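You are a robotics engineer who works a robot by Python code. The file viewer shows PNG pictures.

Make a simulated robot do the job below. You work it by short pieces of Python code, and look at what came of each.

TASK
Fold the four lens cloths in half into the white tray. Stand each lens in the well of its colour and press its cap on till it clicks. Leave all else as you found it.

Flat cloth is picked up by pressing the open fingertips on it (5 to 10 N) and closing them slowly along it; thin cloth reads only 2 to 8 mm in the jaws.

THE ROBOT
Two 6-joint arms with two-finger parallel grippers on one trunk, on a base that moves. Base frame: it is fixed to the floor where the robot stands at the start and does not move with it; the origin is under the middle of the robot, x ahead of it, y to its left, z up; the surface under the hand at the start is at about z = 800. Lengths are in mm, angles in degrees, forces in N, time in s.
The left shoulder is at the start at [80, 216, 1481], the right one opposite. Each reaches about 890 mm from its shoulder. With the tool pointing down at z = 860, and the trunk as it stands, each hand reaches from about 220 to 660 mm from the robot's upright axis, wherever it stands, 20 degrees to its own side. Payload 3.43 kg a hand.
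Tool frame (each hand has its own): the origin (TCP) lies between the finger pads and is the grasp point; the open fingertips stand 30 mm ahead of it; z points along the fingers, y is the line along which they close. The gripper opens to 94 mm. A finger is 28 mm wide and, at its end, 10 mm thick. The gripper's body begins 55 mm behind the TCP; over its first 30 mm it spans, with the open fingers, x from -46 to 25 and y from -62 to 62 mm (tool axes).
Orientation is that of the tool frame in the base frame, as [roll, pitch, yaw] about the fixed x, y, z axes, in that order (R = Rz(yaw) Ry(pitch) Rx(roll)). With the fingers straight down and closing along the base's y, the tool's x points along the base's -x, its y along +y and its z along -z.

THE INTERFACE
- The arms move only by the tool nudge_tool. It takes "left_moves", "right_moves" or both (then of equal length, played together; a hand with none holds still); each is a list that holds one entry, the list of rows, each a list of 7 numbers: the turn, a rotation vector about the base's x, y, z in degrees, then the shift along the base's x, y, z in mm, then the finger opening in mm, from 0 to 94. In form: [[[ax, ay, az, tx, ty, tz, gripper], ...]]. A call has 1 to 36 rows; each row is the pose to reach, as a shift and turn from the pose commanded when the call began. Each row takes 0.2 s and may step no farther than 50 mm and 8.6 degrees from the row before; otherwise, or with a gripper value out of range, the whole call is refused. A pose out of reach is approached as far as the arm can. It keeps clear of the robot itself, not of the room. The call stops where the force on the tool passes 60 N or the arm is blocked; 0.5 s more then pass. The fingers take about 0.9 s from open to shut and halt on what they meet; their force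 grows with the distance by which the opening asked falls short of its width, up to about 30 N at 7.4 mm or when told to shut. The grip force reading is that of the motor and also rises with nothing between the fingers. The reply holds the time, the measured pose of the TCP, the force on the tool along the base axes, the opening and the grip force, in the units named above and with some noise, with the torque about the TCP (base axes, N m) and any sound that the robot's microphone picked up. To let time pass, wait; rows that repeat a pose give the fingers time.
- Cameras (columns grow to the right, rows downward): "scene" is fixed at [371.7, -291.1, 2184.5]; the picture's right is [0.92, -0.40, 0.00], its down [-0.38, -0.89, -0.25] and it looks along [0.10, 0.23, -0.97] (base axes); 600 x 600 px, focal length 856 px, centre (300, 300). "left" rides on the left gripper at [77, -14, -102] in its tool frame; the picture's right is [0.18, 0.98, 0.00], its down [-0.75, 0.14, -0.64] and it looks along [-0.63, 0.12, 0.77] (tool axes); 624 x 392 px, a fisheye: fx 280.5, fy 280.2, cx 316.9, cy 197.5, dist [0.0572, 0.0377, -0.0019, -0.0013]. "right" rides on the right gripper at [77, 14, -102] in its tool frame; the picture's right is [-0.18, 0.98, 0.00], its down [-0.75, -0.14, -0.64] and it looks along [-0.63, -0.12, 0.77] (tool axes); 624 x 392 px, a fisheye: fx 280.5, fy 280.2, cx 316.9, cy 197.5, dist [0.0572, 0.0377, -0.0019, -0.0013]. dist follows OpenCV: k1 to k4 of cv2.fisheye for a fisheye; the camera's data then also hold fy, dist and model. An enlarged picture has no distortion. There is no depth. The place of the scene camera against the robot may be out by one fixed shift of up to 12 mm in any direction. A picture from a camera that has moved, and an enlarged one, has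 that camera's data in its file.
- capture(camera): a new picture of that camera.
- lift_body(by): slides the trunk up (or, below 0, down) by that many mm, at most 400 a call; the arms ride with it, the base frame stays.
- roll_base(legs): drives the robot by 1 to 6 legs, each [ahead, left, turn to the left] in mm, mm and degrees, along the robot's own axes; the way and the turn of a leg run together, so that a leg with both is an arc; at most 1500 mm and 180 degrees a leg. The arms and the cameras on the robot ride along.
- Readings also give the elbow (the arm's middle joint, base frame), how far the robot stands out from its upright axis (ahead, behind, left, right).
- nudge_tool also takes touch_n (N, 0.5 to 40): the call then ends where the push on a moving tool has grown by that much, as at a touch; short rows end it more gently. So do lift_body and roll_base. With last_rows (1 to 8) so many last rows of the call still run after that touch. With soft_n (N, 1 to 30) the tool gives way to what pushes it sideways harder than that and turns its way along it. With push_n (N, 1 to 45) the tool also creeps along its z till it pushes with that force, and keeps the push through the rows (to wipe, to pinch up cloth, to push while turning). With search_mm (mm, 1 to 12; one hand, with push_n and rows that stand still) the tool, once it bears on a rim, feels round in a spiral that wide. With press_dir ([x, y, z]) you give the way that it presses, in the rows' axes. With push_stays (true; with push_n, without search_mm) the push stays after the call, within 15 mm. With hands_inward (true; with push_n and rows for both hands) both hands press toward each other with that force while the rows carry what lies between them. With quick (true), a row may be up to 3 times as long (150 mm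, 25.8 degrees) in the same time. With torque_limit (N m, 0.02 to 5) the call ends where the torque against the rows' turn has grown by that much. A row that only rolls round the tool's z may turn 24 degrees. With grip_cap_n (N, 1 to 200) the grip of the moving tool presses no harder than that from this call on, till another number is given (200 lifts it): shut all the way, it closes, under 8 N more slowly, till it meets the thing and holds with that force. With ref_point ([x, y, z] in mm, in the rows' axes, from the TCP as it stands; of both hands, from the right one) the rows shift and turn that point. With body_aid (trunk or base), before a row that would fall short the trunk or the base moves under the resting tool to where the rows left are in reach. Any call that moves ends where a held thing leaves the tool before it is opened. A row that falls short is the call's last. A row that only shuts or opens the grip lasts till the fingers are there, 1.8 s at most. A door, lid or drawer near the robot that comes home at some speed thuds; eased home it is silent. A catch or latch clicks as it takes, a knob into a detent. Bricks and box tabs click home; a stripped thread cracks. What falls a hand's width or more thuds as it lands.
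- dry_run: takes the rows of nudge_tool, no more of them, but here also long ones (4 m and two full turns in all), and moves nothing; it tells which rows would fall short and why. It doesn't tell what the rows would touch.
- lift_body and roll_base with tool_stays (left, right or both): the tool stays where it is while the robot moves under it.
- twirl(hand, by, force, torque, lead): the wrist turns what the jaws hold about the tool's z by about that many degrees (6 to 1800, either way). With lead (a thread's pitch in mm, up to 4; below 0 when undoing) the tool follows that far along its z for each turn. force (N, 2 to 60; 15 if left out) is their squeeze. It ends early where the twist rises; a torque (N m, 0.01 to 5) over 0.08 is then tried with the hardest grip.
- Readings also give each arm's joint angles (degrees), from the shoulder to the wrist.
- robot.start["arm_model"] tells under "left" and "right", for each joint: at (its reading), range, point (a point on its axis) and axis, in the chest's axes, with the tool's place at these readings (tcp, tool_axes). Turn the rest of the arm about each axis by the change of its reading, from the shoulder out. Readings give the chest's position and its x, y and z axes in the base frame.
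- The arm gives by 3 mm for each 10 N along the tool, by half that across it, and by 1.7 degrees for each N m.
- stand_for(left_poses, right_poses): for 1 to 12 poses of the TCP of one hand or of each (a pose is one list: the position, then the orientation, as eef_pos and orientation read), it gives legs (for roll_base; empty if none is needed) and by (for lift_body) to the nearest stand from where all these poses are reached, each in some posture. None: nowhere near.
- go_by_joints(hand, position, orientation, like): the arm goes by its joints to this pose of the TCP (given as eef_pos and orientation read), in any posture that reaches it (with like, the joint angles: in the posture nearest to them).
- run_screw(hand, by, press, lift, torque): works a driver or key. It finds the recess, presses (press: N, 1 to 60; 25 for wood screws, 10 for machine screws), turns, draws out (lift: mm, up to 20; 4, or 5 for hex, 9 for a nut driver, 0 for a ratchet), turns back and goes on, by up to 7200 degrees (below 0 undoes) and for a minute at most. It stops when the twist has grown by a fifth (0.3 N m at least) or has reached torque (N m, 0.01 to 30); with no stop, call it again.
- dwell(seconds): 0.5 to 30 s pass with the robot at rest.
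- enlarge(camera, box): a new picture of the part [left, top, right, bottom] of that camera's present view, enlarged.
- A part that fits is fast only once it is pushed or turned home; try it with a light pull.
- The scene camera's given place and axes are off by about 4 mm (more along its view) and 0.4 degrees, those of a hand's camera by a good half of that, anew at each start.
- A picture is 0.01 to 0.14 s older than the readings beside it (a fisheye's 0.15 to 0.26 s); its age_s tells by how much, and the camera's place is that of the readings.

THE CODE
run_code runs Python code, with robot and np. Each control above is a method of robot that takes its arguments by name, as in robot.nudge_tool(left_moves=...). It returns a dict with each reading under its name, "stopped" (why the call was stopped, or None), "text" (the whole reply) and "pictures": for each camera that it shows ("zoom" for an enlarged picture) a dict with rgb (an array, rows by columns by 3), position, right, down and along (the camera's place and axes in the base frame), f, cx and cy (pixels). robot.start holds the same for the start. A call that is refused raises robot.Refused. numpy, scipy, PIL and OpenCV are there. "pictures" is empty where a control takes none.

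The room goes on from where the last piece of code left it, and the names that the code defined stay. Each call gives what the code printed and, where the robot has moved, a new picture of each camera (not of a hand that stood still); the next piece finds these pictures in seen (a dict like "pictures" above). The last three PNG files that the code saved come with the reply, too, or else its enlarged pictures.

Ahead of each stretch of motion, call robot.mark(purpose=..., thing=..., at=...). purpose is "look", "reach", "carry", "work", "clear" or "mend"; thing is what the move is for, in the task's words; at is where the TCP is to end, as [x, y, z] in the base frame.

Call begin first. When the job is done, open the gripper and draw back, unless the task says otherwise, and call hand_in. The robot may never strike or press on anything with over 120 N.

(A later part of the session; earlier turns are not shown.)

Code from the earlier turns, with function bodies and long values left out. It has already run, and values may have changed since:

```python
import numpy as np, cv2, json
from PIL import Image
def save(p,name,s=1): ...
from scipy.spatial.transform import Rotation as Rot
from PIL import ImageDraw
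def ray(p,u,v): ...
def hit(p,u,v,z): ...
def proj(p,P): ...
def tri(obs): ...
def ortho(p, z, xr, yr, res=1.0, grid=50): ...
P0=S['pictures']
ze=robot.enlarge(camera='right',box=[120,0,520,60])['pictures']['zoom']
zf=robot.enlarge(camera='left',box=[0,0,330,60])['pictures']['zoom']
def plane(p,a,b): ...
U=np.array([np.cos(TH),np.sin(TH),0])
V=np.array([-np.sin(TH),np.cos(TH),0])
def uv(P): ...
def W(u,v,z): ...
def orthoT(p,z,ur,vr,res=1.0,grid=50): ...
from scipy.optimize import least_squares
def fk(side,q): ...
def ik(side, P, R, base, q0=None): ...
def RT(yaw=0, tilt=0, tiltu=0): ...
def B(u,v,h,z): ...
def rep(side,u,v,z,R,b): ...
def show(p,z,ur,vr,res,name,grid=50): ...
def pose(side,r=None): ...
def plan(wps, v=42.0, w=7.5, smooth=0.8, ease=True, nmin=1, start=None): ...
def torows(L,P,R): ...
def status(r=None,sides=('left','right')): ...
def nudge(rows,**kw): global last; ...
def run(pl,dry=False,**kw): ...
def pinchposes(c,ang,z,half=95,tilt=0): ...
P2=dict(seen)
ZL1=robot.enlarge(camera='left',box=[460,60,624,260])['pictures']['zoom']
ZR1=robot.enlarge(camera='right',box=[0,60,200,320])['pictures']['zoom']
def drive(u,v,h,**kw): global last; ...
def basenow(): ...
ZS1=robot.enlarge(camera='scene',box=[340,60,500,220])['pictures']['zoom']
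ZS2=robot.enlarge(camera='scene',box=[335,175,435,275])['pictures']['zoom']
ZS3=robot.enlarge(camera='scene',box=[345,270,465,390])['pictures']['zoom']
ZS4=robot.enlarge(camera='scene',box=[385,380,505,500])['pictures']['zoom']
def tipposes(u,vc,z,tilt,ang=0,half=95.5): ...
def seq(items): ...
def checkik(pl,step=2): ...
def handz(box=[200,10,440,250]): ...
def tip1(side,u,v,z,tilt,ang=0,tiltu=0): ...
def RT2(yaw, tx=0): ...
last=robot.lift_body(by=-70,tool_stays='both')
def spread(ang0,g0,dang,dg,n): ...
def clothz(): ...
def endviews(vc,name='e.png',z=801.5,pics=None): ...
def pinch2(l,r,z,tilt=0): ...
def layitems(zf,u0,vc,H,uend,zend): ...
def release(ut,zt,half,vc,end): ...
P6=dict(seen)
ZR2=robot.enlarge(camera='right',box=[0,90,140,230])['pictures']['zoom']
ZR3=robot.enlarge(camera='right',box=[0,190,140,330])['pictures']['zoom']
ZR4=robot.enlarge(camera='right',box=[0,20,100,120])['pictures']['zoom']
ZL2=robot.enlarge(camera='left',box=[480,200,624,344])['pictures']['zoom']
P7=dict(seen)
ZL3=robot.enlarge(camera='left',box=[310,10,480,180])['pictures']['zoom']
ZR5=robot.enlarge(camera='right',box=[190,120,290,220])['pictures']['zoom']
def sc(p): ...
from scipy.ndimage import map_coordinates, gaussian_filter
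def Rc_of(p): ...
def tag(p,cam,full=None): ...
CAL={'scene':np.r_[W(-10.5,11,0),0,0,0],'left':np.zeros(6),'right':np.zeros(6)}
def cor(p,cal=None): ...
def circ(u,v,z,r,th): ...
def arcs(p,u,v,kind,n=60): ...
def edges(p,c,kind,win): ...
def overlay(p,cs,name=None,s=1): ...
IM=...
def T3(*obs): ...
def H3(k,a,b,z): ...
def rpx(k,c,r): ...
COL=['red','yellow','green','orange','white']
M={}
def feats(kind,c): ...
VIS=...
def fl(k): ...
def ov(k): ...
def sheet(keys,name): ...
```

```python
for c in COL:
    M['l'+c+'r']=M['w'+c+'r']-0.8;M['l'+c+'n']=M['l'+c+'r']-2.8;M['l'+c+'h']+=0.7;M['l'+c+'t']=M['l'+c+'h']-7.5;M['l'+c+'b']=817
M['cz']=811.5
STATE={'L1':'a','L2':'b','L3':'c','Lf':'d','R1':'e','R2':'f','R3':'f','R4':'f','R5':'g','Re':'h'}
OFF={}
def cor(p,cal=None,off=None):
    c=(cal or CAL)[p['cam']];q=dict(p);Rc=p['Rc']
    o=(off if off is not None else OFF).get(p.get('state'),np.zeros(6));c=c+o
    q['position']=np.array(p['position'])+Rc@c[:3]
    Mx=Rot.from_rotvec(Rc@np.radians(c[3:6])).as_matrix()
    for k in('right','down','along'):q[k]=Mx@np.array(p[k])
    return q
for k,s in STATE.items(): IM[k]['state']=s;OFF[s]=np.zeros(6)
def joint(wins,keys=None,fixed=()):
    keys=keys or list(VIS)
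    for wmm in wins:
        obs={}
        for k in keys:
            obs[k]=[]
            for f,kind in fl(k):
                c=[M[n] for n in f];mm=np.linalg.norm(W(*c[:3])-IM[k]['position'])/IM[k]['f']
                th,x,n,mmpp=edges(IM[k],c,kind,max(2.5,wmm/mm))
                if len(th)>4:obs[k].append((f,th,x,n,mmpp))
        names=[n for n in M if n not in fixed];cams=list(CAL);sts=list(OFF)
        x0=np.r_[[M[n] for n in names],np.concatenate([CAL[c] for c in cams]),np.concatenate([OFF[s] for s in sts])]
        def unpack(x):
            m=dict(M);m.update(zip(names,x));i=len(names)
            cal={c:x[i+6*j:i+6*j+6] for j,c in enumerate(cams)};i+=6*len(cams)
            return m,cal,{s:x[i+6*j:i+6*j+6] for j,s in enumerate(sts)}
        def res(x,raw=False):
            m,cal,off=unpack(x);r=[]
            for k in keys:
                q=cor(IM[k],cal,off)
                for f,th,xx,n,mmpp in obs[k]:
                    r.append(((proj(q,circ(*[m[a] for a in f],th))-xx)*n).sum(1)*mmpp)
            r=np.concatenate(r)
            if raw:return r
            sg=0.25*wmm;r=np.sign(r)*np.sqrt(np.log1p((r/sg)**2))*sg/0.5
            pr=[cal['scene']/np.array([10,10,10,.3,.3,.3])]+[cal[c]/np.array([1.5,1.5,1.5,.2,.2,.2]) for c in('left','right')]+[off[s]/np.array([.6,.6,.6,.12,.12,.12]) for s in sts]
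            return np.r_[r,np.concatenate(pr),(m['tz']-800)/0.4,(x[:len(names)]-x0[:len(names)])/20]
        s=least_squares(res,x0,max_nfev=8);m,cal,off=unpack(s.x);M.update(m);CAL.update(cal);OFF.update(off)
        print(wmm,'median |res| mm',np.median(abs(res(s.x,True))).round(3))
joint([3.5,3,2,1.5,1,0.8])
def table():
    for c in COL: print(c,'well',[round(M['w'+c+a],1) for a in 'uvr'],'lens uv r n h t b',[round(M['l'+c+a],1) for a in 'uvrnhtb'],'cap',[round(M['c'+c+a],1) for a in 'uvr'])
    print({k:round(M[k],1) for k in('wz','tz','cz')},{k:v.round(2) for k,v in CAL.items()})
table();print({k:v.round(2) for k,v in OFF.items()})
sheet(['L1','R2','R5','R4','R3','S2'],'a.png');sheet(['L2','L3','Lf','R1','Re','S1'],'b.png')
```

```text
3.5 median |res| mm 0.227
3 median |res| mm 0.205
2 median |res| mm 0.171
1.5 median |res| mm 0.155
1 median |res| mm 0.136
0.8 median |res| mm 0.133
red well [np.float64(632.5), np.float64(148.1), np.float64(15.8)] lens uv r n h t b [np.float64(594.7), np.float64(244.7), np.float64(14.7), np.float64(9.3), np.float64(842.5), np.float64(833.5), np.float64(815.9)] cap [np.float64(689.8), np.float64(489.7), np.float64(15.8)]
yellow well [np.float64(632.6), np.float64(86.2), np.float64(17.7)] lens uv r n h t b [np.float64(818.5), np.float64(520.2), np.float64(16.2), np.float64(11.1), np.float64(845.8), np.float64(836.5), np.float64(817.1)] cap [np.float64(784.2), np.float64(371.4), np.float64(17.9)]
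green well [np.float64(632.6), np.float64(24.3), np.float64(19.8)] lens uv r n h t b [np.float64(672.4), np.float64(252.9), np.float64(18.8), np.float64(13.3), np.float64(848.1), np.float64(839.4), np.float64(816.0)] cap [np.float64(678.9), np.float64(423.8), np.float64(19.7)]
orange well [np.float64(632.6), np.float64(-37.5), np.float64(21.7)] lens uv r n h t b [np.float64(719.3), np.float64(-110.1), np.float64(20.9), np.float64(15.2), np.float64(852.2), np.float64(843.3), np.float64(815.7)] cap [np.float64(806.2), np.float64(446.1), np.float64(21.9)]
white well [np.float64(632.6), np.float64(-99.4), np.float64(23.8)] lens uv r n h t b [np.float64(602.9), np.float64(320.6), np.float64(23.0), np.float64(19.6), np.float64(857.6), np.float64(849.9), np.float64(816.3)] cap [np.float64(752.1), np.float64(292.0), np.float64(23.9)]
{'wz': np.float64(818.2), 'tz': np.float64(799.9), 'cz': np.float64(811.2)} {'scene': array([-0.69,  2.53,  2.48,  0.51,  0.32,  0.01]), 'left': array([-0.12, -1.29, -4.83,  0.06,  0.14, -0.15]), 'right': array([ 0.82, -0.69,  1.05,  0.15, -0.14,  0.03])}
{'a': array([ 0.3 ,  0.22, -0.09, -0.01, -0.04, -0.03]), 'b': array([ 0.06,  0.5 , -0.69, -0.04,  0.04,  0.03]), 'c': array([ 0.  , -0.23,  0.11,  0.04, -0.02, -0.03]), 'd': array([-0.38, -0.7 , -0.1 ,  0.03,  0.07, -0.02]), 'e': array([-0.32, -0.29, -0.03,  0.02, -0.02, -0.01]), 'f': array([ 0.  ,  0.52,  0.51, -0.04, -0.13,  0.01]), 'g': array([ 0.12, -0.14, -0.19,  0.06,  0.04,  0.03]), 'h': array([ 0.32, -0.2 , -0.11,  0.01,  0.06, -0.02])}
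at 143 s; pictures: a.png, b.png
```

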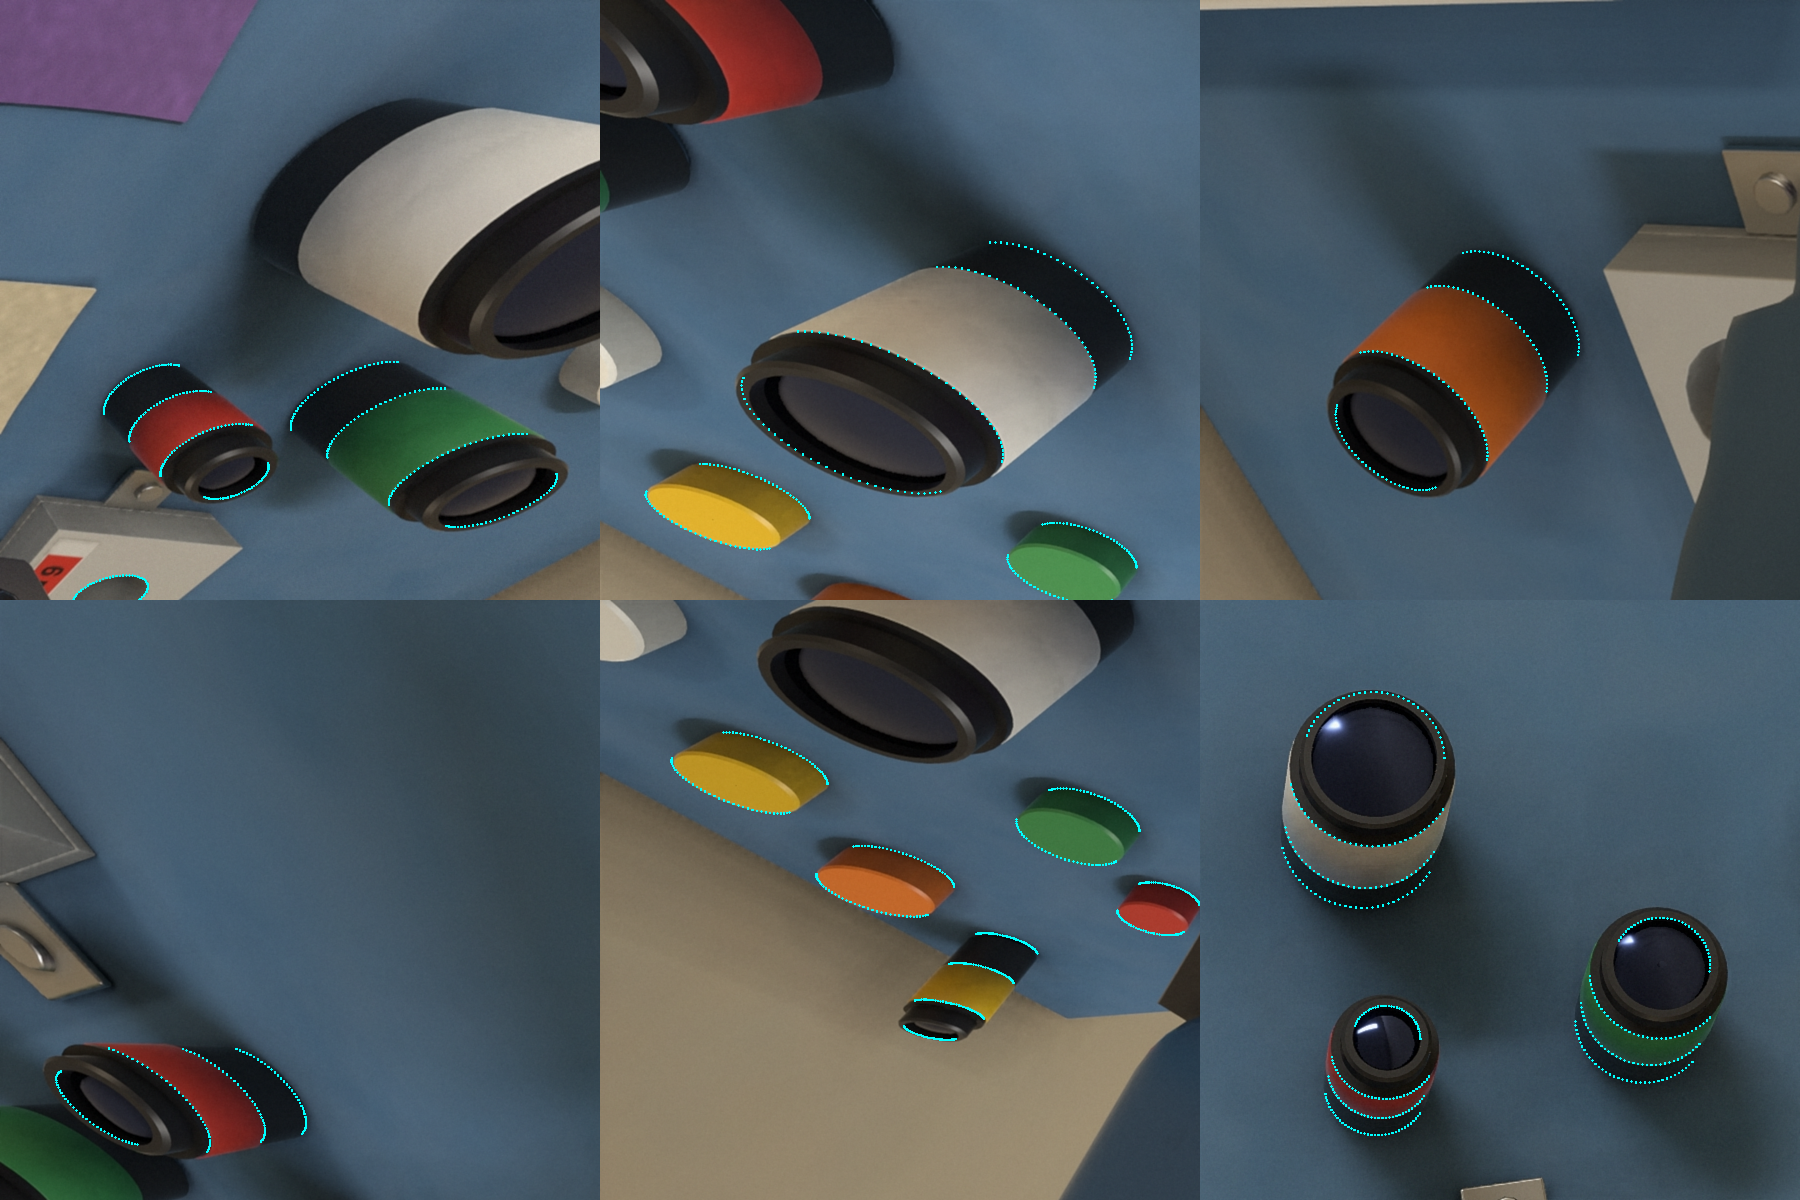

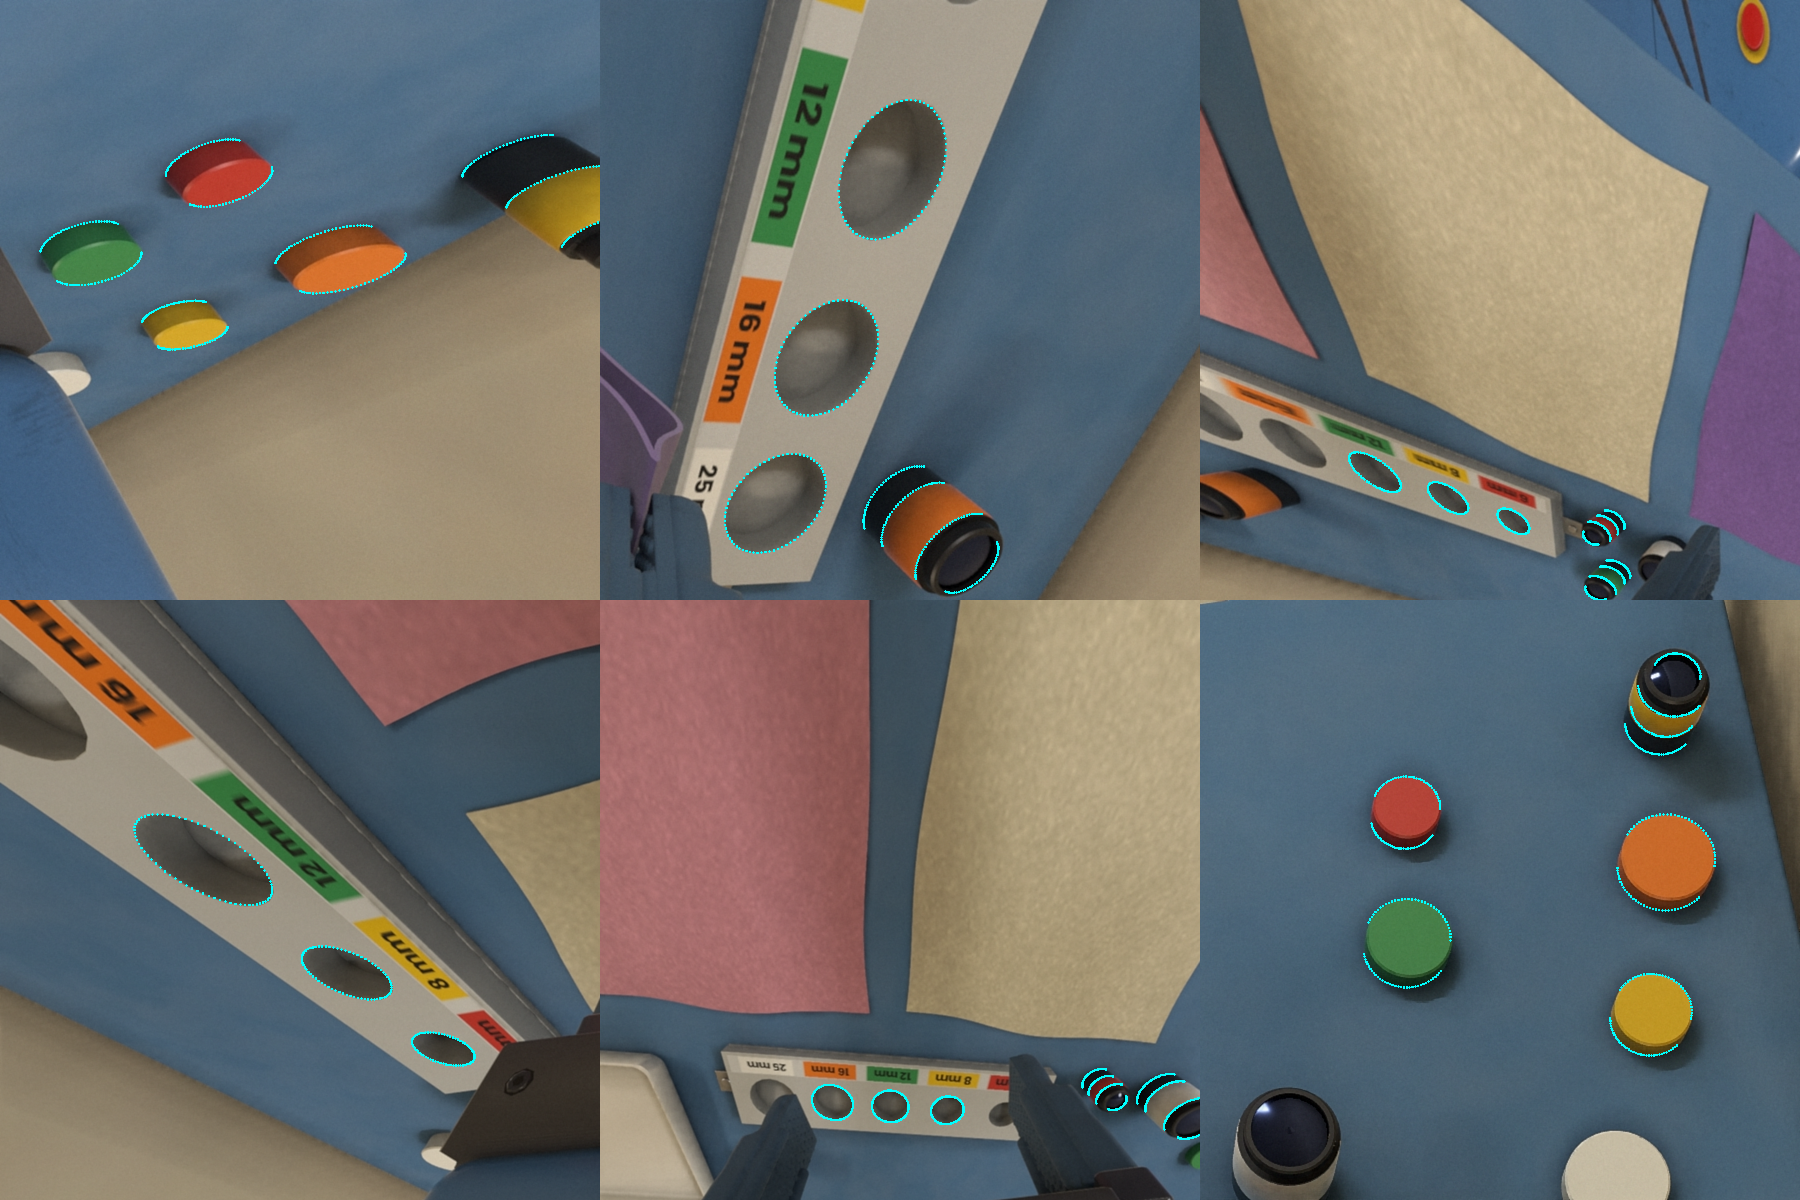

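```python
def RY(yaw,tilt=0):
    # tool leaning about its closing axis toward the camera side by tilt, then turned by yaw (table frame)
    return Rot.from_euler('z',yaw,degrees=True).as_matrix()@RT(0,tilt)
def tcp(u,v,ztip,R): return W(u,v,ztip)-30*R[:,2]
def marg(side,u,v,zt,R,b):
    q,e,el=ik(side,tcp(u,v,zt,R),R,b);return e,q,el
tests=[('ylens',818.5,520,824,RY(10,20)),('ylensUp',818.5,520,880,RY(10,20)),('ocap',806,446,804,RY(0,12)),('ocapUp',806,446,880,RY(0,12)),('ycap',784,371,804,RY(0,12)),('ycap0',784,371,802,RY(0,0)),('wcap0',752,292,802,RY(-20,0)),('rcap0',690,490,802,RY(-20,0)),
 ('wwell0',632.6,-99,826,RY(-65,0)),('wwell0up',632.6,-99,890,RY(-65,0)),('wwell12',632.6,-99,826,RY(-65,12)),('owell12',632.6,-37,845,RY(-65,12)),('rwellup',632.6,148,900,RY(-65,0)),('rlensup',595,245,890,RY(-65,0))]
for bb in [(90,90,0,1290),(90,110,-10,1290),(80,130,-15,1280),(80,130,-15,1310)]:
    b=B(*bb);print(bb)
    print('  '+' | '.join(f"{n} e{e:.0f} j4={q[3]:.0f} j6={q[5]:.0f} el{el[2]:.0f}" for n,u,v,z,R in tests for e,q,el in [marg('left',u,v,z,R,b)]))
b=basenow()
for n,u,v,z,R in [('olens',719,-110,826,RY(-45,0)),('olens',719,-110,826,RY(-65,0)),('olensUp',719,-110,880,RY(-65,0)),('owell',632.6,-37,830,RY(-65,0))]:
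    e,q,el=marg('left',u,v,z,R,b);print(n,round(e,1),q.round())
```

```text
(90, 90, 0, 1290)
  ylens e0 j4=48 j6=-74 el1063 | ylensUp e0 j4=57 j6=-83 el1065 | ocap e0 j4=45 j6=-80 el1064 | ocapUp e0 j4=58 j6=-93 el1066 | ycap e0 j4=61 j6=-86 el1025 | ycap0 e0 j4=38 j6=-88 el1086 | wcap0 e0 j4=56 j6=-96 el1038 | rcap0 e0 j4=67 j6=-101 el1011 | wwell0 e0 j4=45 j6=-94 el1077 | wwell0up e0 j4=55 j6=-105 el1081 | wwell12 e0 j4=64 j6=-91 el1027 | owell12 e0 j4=78 j6=-100 el1002 | rwellup e33 j4=97 j6=-115 el977 | rlensup e43 j4=111 j6=-115 el947
(90, 110, -10, 1290)
  ylens e0 j4=63 j6=-81 el1025 | ylensUp e0 j4=70 j6=-89 el1032 | ocap e0 j4=61 j6=-87 el1024 | ocapUp e0 j4=71 j6=-99 el1033 | ycap e0 j4=73 j6=-91 el996 | ycap0 e0 j4=57 j6=-97 el1037 | wcap0 e0 j4=69 j6=-102 el1006 | rcap0 e0 j4=78 j6=-106 el987 | wwell0 e0 j4=57 j6=-99 el1046 | wwell0up e0 j4=65 j6=-109 el1055 | wwell12 e0 j4=72 j6=-94 el1007 | owell12 e0 j4=86 j6=-102 el985 | rwellup e43 j4=106 j6=-115 el958 | rlensup e48 j4=119 j6=-115 el935
(80, 130, -15, 1280)
  ylens e0 j4=68 j6=-84 el1008 | ylensUp e0 j4=74 j6=-92 el1016 | ocap e0 j4=66 j6=-90 el1007 | ocapUp e0 j4=75 j6=-102 el1018 | ycap e0 j4=77 j6=-94 el982 | ycap0 e0 j4=61 j6=-100 el1020 | wcap0 e0 j4=73 j6=-105 el992 | rcap0 e0 j4=82 j6=-108 el972 | wwell0 e0 j4=58 j6=-101 el1039 | wwell0up e0 j4=66 j6=-110 el1049 | wwell12 e0 j4=73 j6=-96 el999 | owell12 e0 j4=87 j6=-104 el977 | rwellup e49 j4=108 j6=-115 el947 | rlensup e54 j4=122 j6=-115 el924
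(80, 130, -15, 1310)
  ylens e0 j4=63 j6=-79 el1036 | ylensUp e0 j4=71 j6=-88 el1041 | ocap e0 j4=61 j6=-85 el1036 | ocapUp e0 j4=72 j6=-97 el1042 | ycap e0 j4=72 j6=-89 el1010 | ycap0 e0 j4=56 j6=-94 el1049 | wcap0 e0 j4=68 j6=-100 el1020 | rcap0 e0 j4=78 j6=-103 el999 | wwell0 e0 j4=53 j6=-95 el1068 | wwell0up e0 j4=63 j6=-106 el1073 | wwell12 e0 j4=69 j6=-91 el1026 | owell12 e0 j4=83 j6=-99 el1002 | rwellup e32 j4=104 j6=-115 el977 | rlensup e38 j4=118 j6=-115 el954
olens 0.0 [  1.  37.   0.  54.   0. -91. -40.]
olens 0.0 [  1.  37.   0.  54.   0. -91. -60.]
olensUp 0.0 [   1.   37.    0.   64.    0. -101.  -60.]
owell 0.0 [   9.   21.    0.   82.    0. -103.  -67.]
at 143 s; pictures: none, as the robot has not moved
```

```python
tests=[('ylens',818.5,520,824,RY(10,20)),('ocap',806,446,804,RY(0,14)),('ycap',784,371,804,RY(0,10)),('ycap0',784,371,802,RY(0,0)),('wcap0',752,292,802,RY(-20,0)),('rcap0',690,490,802,RY(-20,0)),('rcapUp',690,490,870,RY(-20,0)),
 ('wwell0',632.6,-99,826,RY(-65,0)),('wwell0up',632.6,-99,885,RY(-65,0)),('gwellup',632.6,24,890,RY(-65,0)),('rwellup',632.6,148,875,RY(-65,0)),('rlensup',595,245,870,RY(-65,0)),('wlensup',603,320,890,RY(-65,0))]
for bb in [(80,110,-15,1356),(70,130,-20,1356),(85,120,-20,1356),(85,90,-10,1356)]:
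    b=B(*bb);print(bb)
    print('  '+' | '.join(f"{n} e{e:.0f} j4={q[3]:.0f} j6={q[5]:.0f}" for n,u,v,z,R in tests for e,q,el in [marg('left',u,v,z,R,b)]))
```

```text
(80, 110, -15, 1356)
  ylens e0 j4=51 j6=-69 | ocap e0 j4=52 j6=-74 | ycap e0 j4=61 j6=-82 | ycap0 e0 j4=44 j6=-84 | wcap0 e0 j4=60 j6=-91 | rcap0 e0 j4=68 j6=-95 | rcapUp e0 j4=79 j6=-106 | wwell0 e0 j4=50 j6=-89 | wwell0up e0 j4=61 j6=-100 | gwellup e0 j4=85 j6=-111 | rwellup e0 j4=96 j6=-113 | rlensup e2 j4=108 j6=-115 | wlensup e12 j4=110 j6=-115
(70, 130, -20, 1356)
  ylens e0 j4=54 j6=-70 | ocap e0 j4=55 j6=-75 | ycap e0 j4=63 j6=-83 | ycap0 e0 j4=47 j6=-86 | wcap0 e0 j4=62 j6=-92 | rcap0 e0 j4=71 j6=-96 | rcapUp e0 j4=81 j6=-107 | wwell0 e0 j4=49 j6=-89 | wwell0up e0 j4=60 j6=-100 | gwellup e0 j4=85 j6=-111 | rwellup e0 j4=97 j6=-113 | rlensup e2 j4=109 j6=-115 | wlensup e13 j4=112 j6=-115
(85, 120, -20, 1356)
  ylens e0 j4=58 j6=-72 | ocap e0 j4=60 j6=-77 | ycap e0 j4=68 j6=-84 | ycap0 e0 j4=54 j6=-89 | wcap0 e0 j4=67 j6=-94 | rcap0 e0 j4=73 j6=-97 | rcapUp e0 j4=84 j6=-108 | wwell0 e0 j4=57 j6=-93 | wwell0up e0 j4=67 j6=-103 | gwellup e0 j4=90 j6=-113 | rwellup e0 j4=101 j6=-114 | rlensup e4 j4=112 j6=-115 | wlensup e15 j4=114 j6=-115
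(85, 90, -10, 1356)
  ylens e0 j4=44 j6=-66 | ocap e0 j4=45 j6=-71 | ycap e0 j4=56 j6=-80 | ycap0 e0 j4=36 j6=-81 | wcap0 e0 j4=55 j6=-89 | rcap0 e0 j4=63 j6=-93 | rcapUp e0 j4=75 j6=-105 | wwell0 e0 j4=48 j6=-89 | wwell0up e0 j4=60 j6=-100 | gwellup e0 j4=84 j6=-110 | rwellup e0 j4=95 j6=-112 | rlensup e0 j4=106 j6=-115 | wlensup e11 j4=108 j6=-115
at 143 s; pictures: none, as the robot has not moved
```

```python
def occluded(X,cam,hand,cyls):
    # X: points; True where the gripper or a standing cylinder is in the way
    occ=np.zeros(len(X),bool)
    ts=np.linspace(0.3,0.992,140)[None,:,None];Pts=cam+(X-cam)[:,None]*ts
    if hand is not None:
        P,R,w=hand;L=(Pts-P)@R;ay=abs(L[...,1])
        occ|=((abs(L[...,0])<15.5)&(ay>w/2-1)&(ay<w/2+12+np.clip((20-L[...,2])*.25,0,12))&(L[...,2]>-56)&(L[...,2]<31.5)).any(1)
        occ|=((L[...,0]>-46)&(L[...,0]<27)&(ay<64)&(L[...,2]>-90)&(L[...,2]<-52)).any(1)
    for u,v,r,z0,z1 in cyls:
        occ|=((np.hypot(Pts@U-u,Pts@V-v)<r+.8)&(Pts[...,2]>z0-.8)&(Pts[...,2]<z1+.8)).any(1)
    return occ
def zoomat(cam,P,hmm=45):
    if cam=='scene':
        full=robot.capture(camera=cam)['pictures'][cam];f=tag(full,cam)
    else:
        r=robot.capture(camera=cam);full=r['pictures'][cam];f=tag(full,cam)
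    c=proj(cor(f),P);h=max(hmm*full['f']/np.linalg.norm(P-full['position']),25)
    Hh,Ww=full['rgb'].shape[:2];h=min(h,c[0],c[1],Ww-c[0],Hh-c[1])
    z=robot.enlarge(camera=cam,box=[int(c[0]-h),int(c[1]-h),int(c[0]+h),int(c[1]+h)])['pictures']['zoom']
    z=tag(z,cam,None if cam=='scene' else full)
    z['hand']=None if cam=='scene' else (*pose(cam),last[cam+'_width'])
    return z
LH={'red':42,'yellow':45,'green':48,'orange':52,'white':58.5};LRAD=dict(zip(COL,[15,17,19,21,23]))
def lensF(c,u,v,z0,base=True):
    r=LRAD[c];h=LH[c]
    F=[([u,v,z0+h+.2,r-5.7],'back'),([u,v,z0+h-8.8,r-.1],'front'),([u,v,z0+16,r-.1],'front')]
    return F+([([u,v,z0,r-.1],'front')] if base else [])
def capF(c,u,v,z0): r=LRAD[c]+.85;return [([u,v,z0+11.3,r],'back'),([u,v,z0,r],'front')]
def wellF(c): return [([M['w'+c+'u'],M['w'+c+'v'],M['wz'],M['w'+c+'r']],'full')]
def locate(p,F,cyls=(),freez=False,wins=(3,2,1.2,.8),quiet=False):
    q=cor(p);d=np.zeros(3)
    for wmm in wins:
        obs=[]
        for c,kind in F:
            cc=[c[0]+d[0],c[1]+d[1],c[2]+d[2],c[3]];mm=np.linalg.norm(W(*cc[:3])-q['position'])/q['f']
            th,x,n,mmpp=edges(p,cc,kind,max(2.5,wmm/mm))
            if len(th)==0:continue
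            ok=~occluded(circ(*cc,th),q['position'],p.get('hand'),cyls)
            if ok.sum()>2:obs.append((c,th[ok],x[ok],n[ok],mmpp))
        def res(e,raw=False):
            r=np.concatenate([((proj(q,circ(c[0]+e[0],c[1]+e[1],c[2]+e[2],c[3],th))-x)*n).sum(1)*m for c,th,x,n,m in obs])
            if raw:return r
            sg=.25*wmm;return np.r_[np.sign(r)*np.sqrt(np.log1p((r/sg)**2))*sg,e[2]*(0.05 if freez else 100),e[:2]*.01]
        d=least_squares(res,d).x
    r=res(d,True)
    p.setdefault('ov',[]).extend([([c[0]+d[0],c[1]+d[1],c[2]+d[2],c[3]],k) for c,k in F])
    if not quiet:print('  shift',d.round(2),'n',len(r),'med',np.median(abs(r)).round(2))
    return d
def ovs(p,name='ov.png'): return overlay(p,p.get('ov',[]),name)
def tips(side='left'): P,R=pose(side);return uv(P+30*R[:,2])
RW=RY(-65,0)
u,v=M['lorangeu'],M['lorangev']
robot.mark(purpose='reach',thing='orange lens',at=tcp(u,v,826,RW).tolist())
Rr=RT(90,12)
pl=plan({'left':[(tcp(690,-150,905,RY(-72,4)),RY(-72,4),58,35),(tcp(u,v,868,RW),RW,58,18)],'right':[(tcp(530,-495,905,Rr),Rr,38.4),(tcp(500,-503,900,Rr),Rr,38.4)]})
checkik(pl);run(pl);status()
z=zoomat('left',W(u,v,830),45);d=locate(z,lensF('orange',u,v,800));ovs(z);
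```

```text
left uvz [ 719.1 -110.   898.1] z_t [ 0.004  0.004 -1.   ] F [-0.1, -3.2, 0.6] w 58.9 gf 0.1 q [0.7, 37.6, 0.0, 61.2, -0.2, -98.6, -59.4]
right uvz [ 493.5 -502.6  929.1] z_t [ 0.208 -0.004 -0.978] F [-0.3, -1.7, 0.8] w 38.4 gf 0.0 q [-3.4, 3.0, 0.0, 118.4, 0.4, -109.4, -92.5]
stopped None | t: 145.3 ; left joints allow a turn about the tool's z of: [110.0, -230.0] ; right joints allow a turn about the tool's z of: [260.0, -80.0] ; robot x, y, heading: [-18.5, -267.9, -21.1] ; chest position: [-20.8, -265.9, 1356.0]
Traceback (most recent call last):
  File "code58", line 58, in <module>
    z=zoomat('left',W(u,v,830),45);d=locate(z,lensF('orange',u,v,800));ovs(z);
                                     ~~~~~~^^^^^^^^^^^^^^^^^^^^^^^^^^^
  File "code58", line 45, in locate
    d=least_squares(res,d).x
      ~~~~~~~~~~~~~^^^^^^^
  File "code58", line 42, in res
    r=np.concatenate([((proj(q,circ(c[0]+e[0],c[1]+e[1],c[2]+e[2],c[3],th))-x)*n).sum(1)*m for c,th,x,n,m in obs])
ValueError: need at least one array to concatenate
at 145 s; pictures: scene, right, left, 203_zoom.png
```

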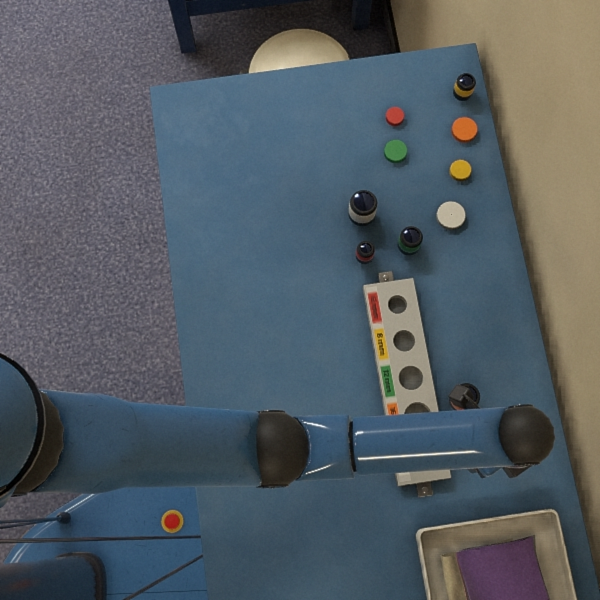

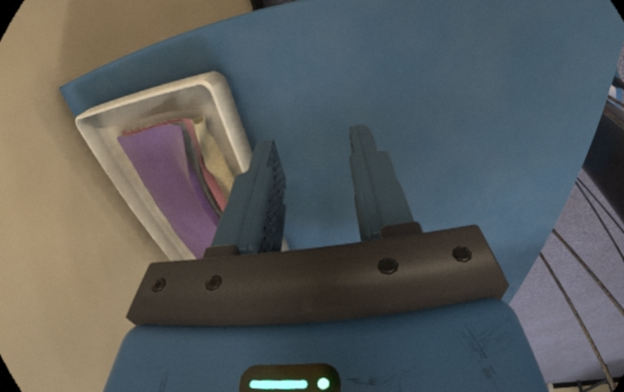

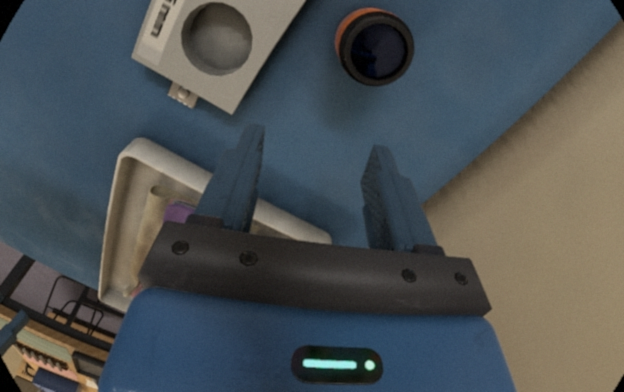

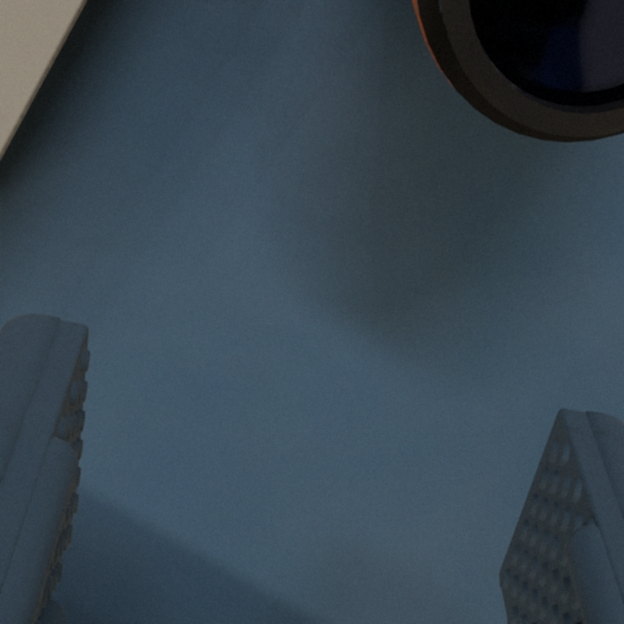

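```python
pl_=tag(seen['left'],'left')
print('white well expected px',proj(cor(pl_),W(632.6,-99.4,818.2)),'lens expected px',proj(cor(pl_),W(719.3,-110.1,852)))
print('lens from left cam',uv(hit(cor(pl_),378,52,852)).round(1))
print(last['text'])
c=robot.enlarge(camera='scene',box=[400,340,560,500])['pictures']['zoom'];save(c,'a.png')
a=robot.enlarge(camera='left',box=[310,0,440,130])['pictures']['zoom'];save(a,'b.png')
```

```text
white well expected px [216.32737806  38.3906987 ] lens expected px [317.20543048 142.27715351]
lens from left cam [712.6 -47.  852. ]
t: 145.3
left_eef_pos: [666.1, -292.4, 898.1]
left_orientation: [179.7, -0.1, 100.1]
left_wrist_force: [-0.1, -3.2, 0.6]
left_ft_torque: [0.29, 0.02, 0.09]
left_width: 58.9
left_gripper_force: 0.1
left_joint angles: [0.7, 37.6, 0.0, 61.2, -0.2, -98.6, -59.4]
left_elbow: [366.0, -181.0, 1092.1]
right_eef_pos: [346.6, -613.2, 929.1]
right_orientation: [-168.0, -0.2, -105.1]
right_wrist_force: [-0.3, -1.7, 0.8]
right_ft_torque: [0.36, 0.08, 0.23]
right_width: 38.4
right_gripper_force: 0.0
right_joint angles: [-3.4, 3.0, 0.0, 118.4, 0.4, -109.4, -92.5]
right_elbow: [29.0, -513.0, 996.0]
left joints allow a turn about the tool's z of: [110.0, -230.0]
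right joints allow a turn about the tool's z of: [260.0, -80.0]
trunk travel left (down, up): [-688.0, 152.0]
robot x, y, heading: [-18.5, -267.9, -21.1]
stands out: [700.0, 370.0, 360.0, 360.0]
chest position: [-20.8, -265.9, 1356.0]
chest axes: [[0.9327, -0.3607, -0.0002], [0.3607, 0.9327, 0.0], [0.0002, -0.0001, 1.0]]
at 145 s; pictures: a.png, b.png
```

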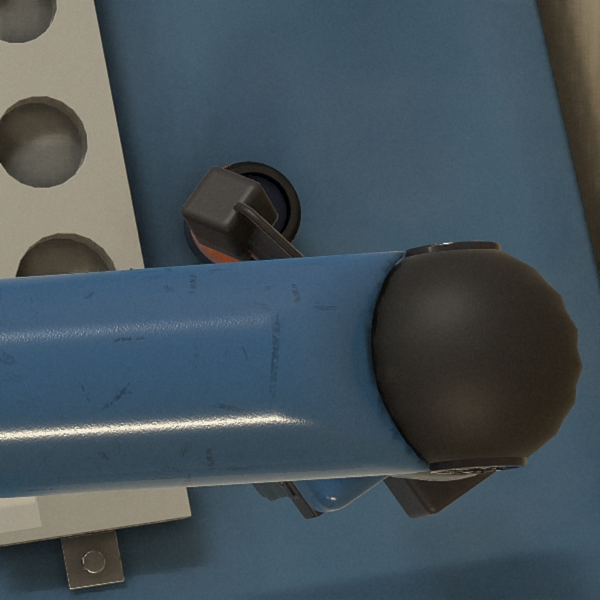

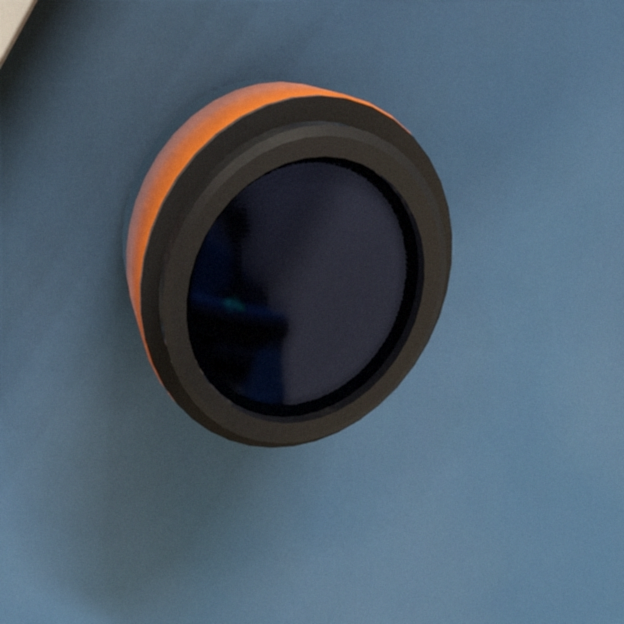

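```python
a=tag(a,'left',seen['left']);a['hand']=None
d=locate(a,[([712.6,-47,852.2,15.3],'full'),([712.6,-47,843.2,20.9],'front')]);u,v=712.6+d[0],-47+d[1];print(u,v)
robot.mark(purpose='reach',thing='orange lens',at=tcp(u,v,826,RW).tolist())
run(plan({'left':[(tcp(u,v,866,RW),RW,58,22)]},smooth=0.6));status(sides=['left'])
z=zoomat('left',W(u,v,830),45);d=locate(z,lensF('orange',u,v,800));ovs(z);
```

```text
shift [1.06 0.33 0.  ] n 86 med 0.1
713.6626024349035 -46.673700265429865
left uvz [714.8 -46.7 896.7] z_t [ 0.002 -0.005 -1.   ] F [0.3, -2.5, -0.5] w 58.9 gf 0.0 q [7.2, 36.2, 0.0, 63.3, 0.3, -99.5, -65.9]
stopped None | t: 147.3 ; left joints allow a turn about the tool's z of: [100.0, -230.0] ; robot x, y, heading: [-18.5, -267.8, -21.1] ; chest position: [-20.8, -265.8, 1356.0]
  shift [-0.18  1.08 -0.  ] n 39 med 0.23
at 147 s; pictures: scene, left, ov.png
```

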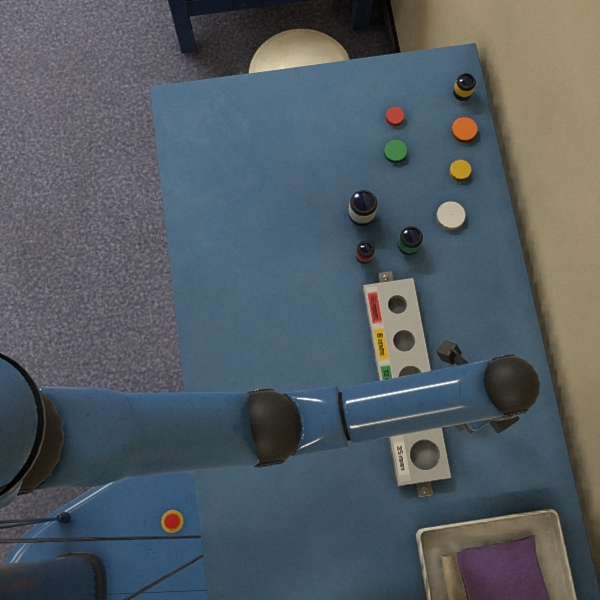

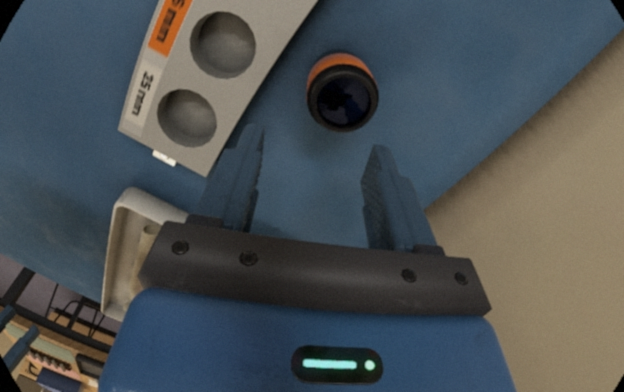

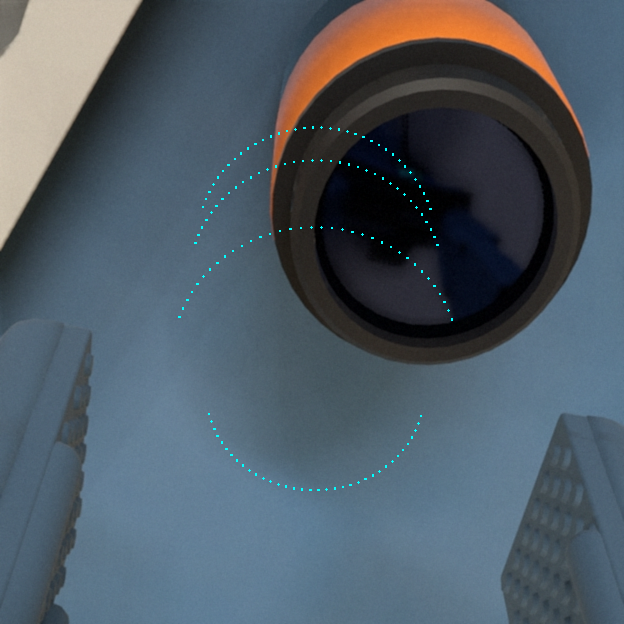

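```python
def findtop(cam,guess,c,z0=800):
    z=zoomat(cam,W(guess[0],guess[1],z0+35),50)
    d=locate(z,[([guess[0],guess[1],z0+LH[c]+.2,LRAD[c]-5.7],'full'),([guess[0],guess[1],z0+LH[c]-8.8,LRAD[c]-.1],'front')])
    return np.array(guess[:2])+d[:2],z
g=uv(hit(cor(z),434,222,852));print(g)
g1,z1_=findtop('left',g,'orange');print(g1)
last=robot.dwell(seconds=1.0)
g2,z2_=findtop('left',g1,'orange');print(g2);ovs(z2_);status(sides=['left'])
```

```text
[711.0210518  -16.50950156 852.        ]
  shift [ 1.09 -1.13  0.  ] n 81 med 0.09
[712.11358703 -17.63754238]
  shift [-1.39  0.17  0.  ] n 85 med 0.08
[710.72757335 -17.46577402]
left uvz [714.7 -46.7 896.6] z_t [ 0.002 -0.005 -1.   ] F [0.3, -2.5, -0.5] w 58.9 gf 0.0 q [7.2, 36.2, 0.0, 63.4, 0.3, -99.5, -65.9]
stopped None | t: 148.3 ; robot x, y, heading: [-18.5, -267.8, -21.1] ; chest position: [-20.8, -265.8, 1356.0]
at 148 s; pictures: scene, ov.png
```

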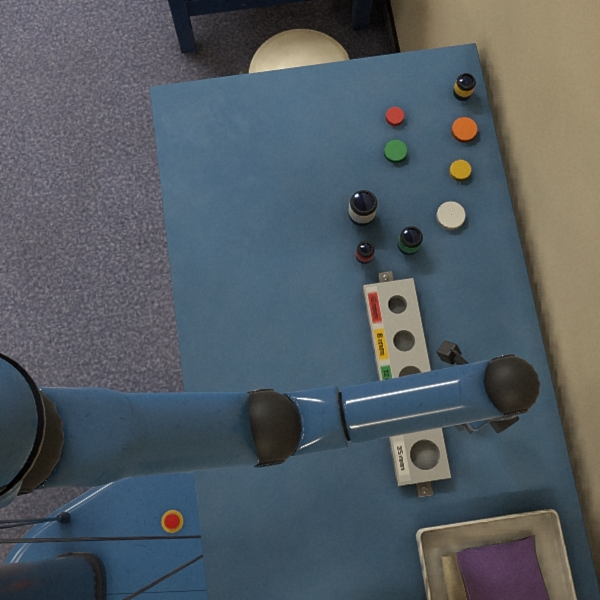

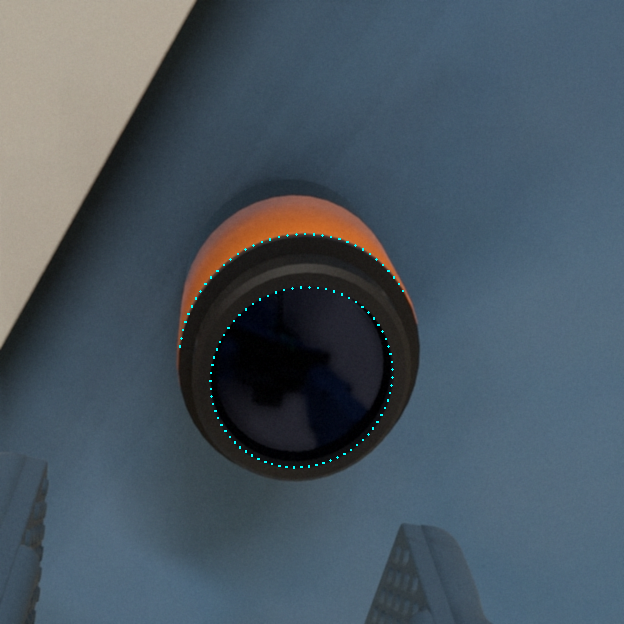

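```python
for i in range(3):
    g3,z3_=findtop('left',g2+np.array([i*2,0]),'orange');print(g3.round(2),z3_['position'],z3_['f'],z3_['cx'],z3_['cy'],z3_.get('age_s'))
for zz in (z1_,z2_): print(zz['position'],zz['along'],zz['f'])
zw=zoomat('left',W(632.6,-68,818),70)
for c in('orange','white'): locate(zw,wellF(c))
save(np.hstack([ovs(z1_),ovs(zw)]),'ov.png')
```

```text
shift [-0.03 -0.01  0.  ] n 86 med 0.09
[710.7  -17.47] [ 650.3 -156.6  998.5] 890.8 222.5 698.6 0.161
  shift [-2.01  0.01  0.  ] n 83 med 0.09
[710.71 -17.45] [ 650.3 -156.6  998.5] 897.1 212.2 696.0 0.161
  shift [-1.13 -0.18  0.  ] n 66 med 0.25
[713.6  -17.65] [ 650.3 -156.6  998.5] 899.9 202.2 689.7 0.161
[ 650.4 -156.6  998.7] [ 0.2269 -0.6042 -0.7638] 891.9
[ 650.3 -156.6  998.5] [ 0.2269 -0.6042 -0.7638] 891.3
  shift [ 0.39 -0.99  0.  ] n 60 med 0.18
  shift [ 0.4  -1.23  0.  ] n 60 med 0.14
at 148 s; pictures: ov.png
```

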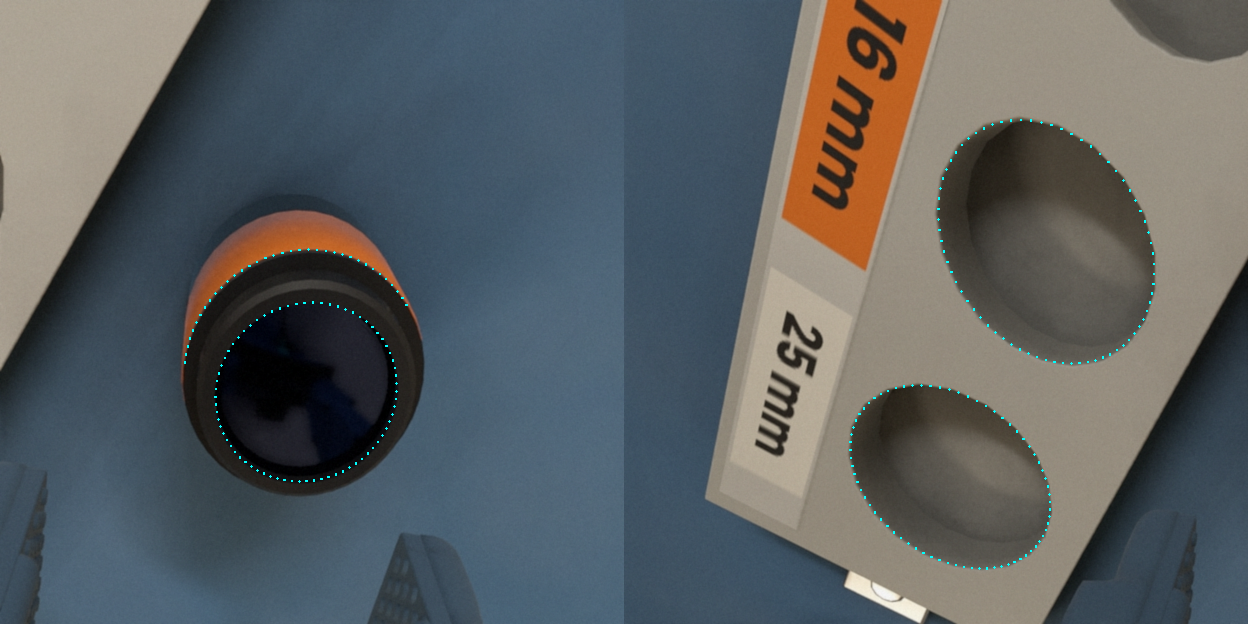

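```python
u,v=g2
robot.mark(purpose='reach',thing='orange lens',at=tcp(u,v,826,RW).tolist())
run(plan({'left':[(tcp(u,v,863,RW),RW,58,14)]},smooth=0.5));status(sides=['left'])
g3,z3_=findtop('left',g2,'orange');print(g3);ovs(z3_);
```

```text
left uvz [709.9 -18.2 892.3] z_t [-0.004  0.004 -1.   ] F [0.5, -2.8, 0.1] w 58.9 gf 0.0 q [10.0, 35.7, 0.0, 63.6, -0.2, -99.4, -69.2]
stopped None | t: 149.5 ; left joints allow a turn about the tool's z of: [100.0, -240.0] ; robot x, y, heading: [-18.5, -267.9, -21.1] ; chest position: [-20.9, -265.9, 1356.0]
  shift [-0.81  0.71 -0.  ] n 88 med 0.06
[709.9207829  -16.76034045]
at 150 s; pictures: scene, left, ov.png
```

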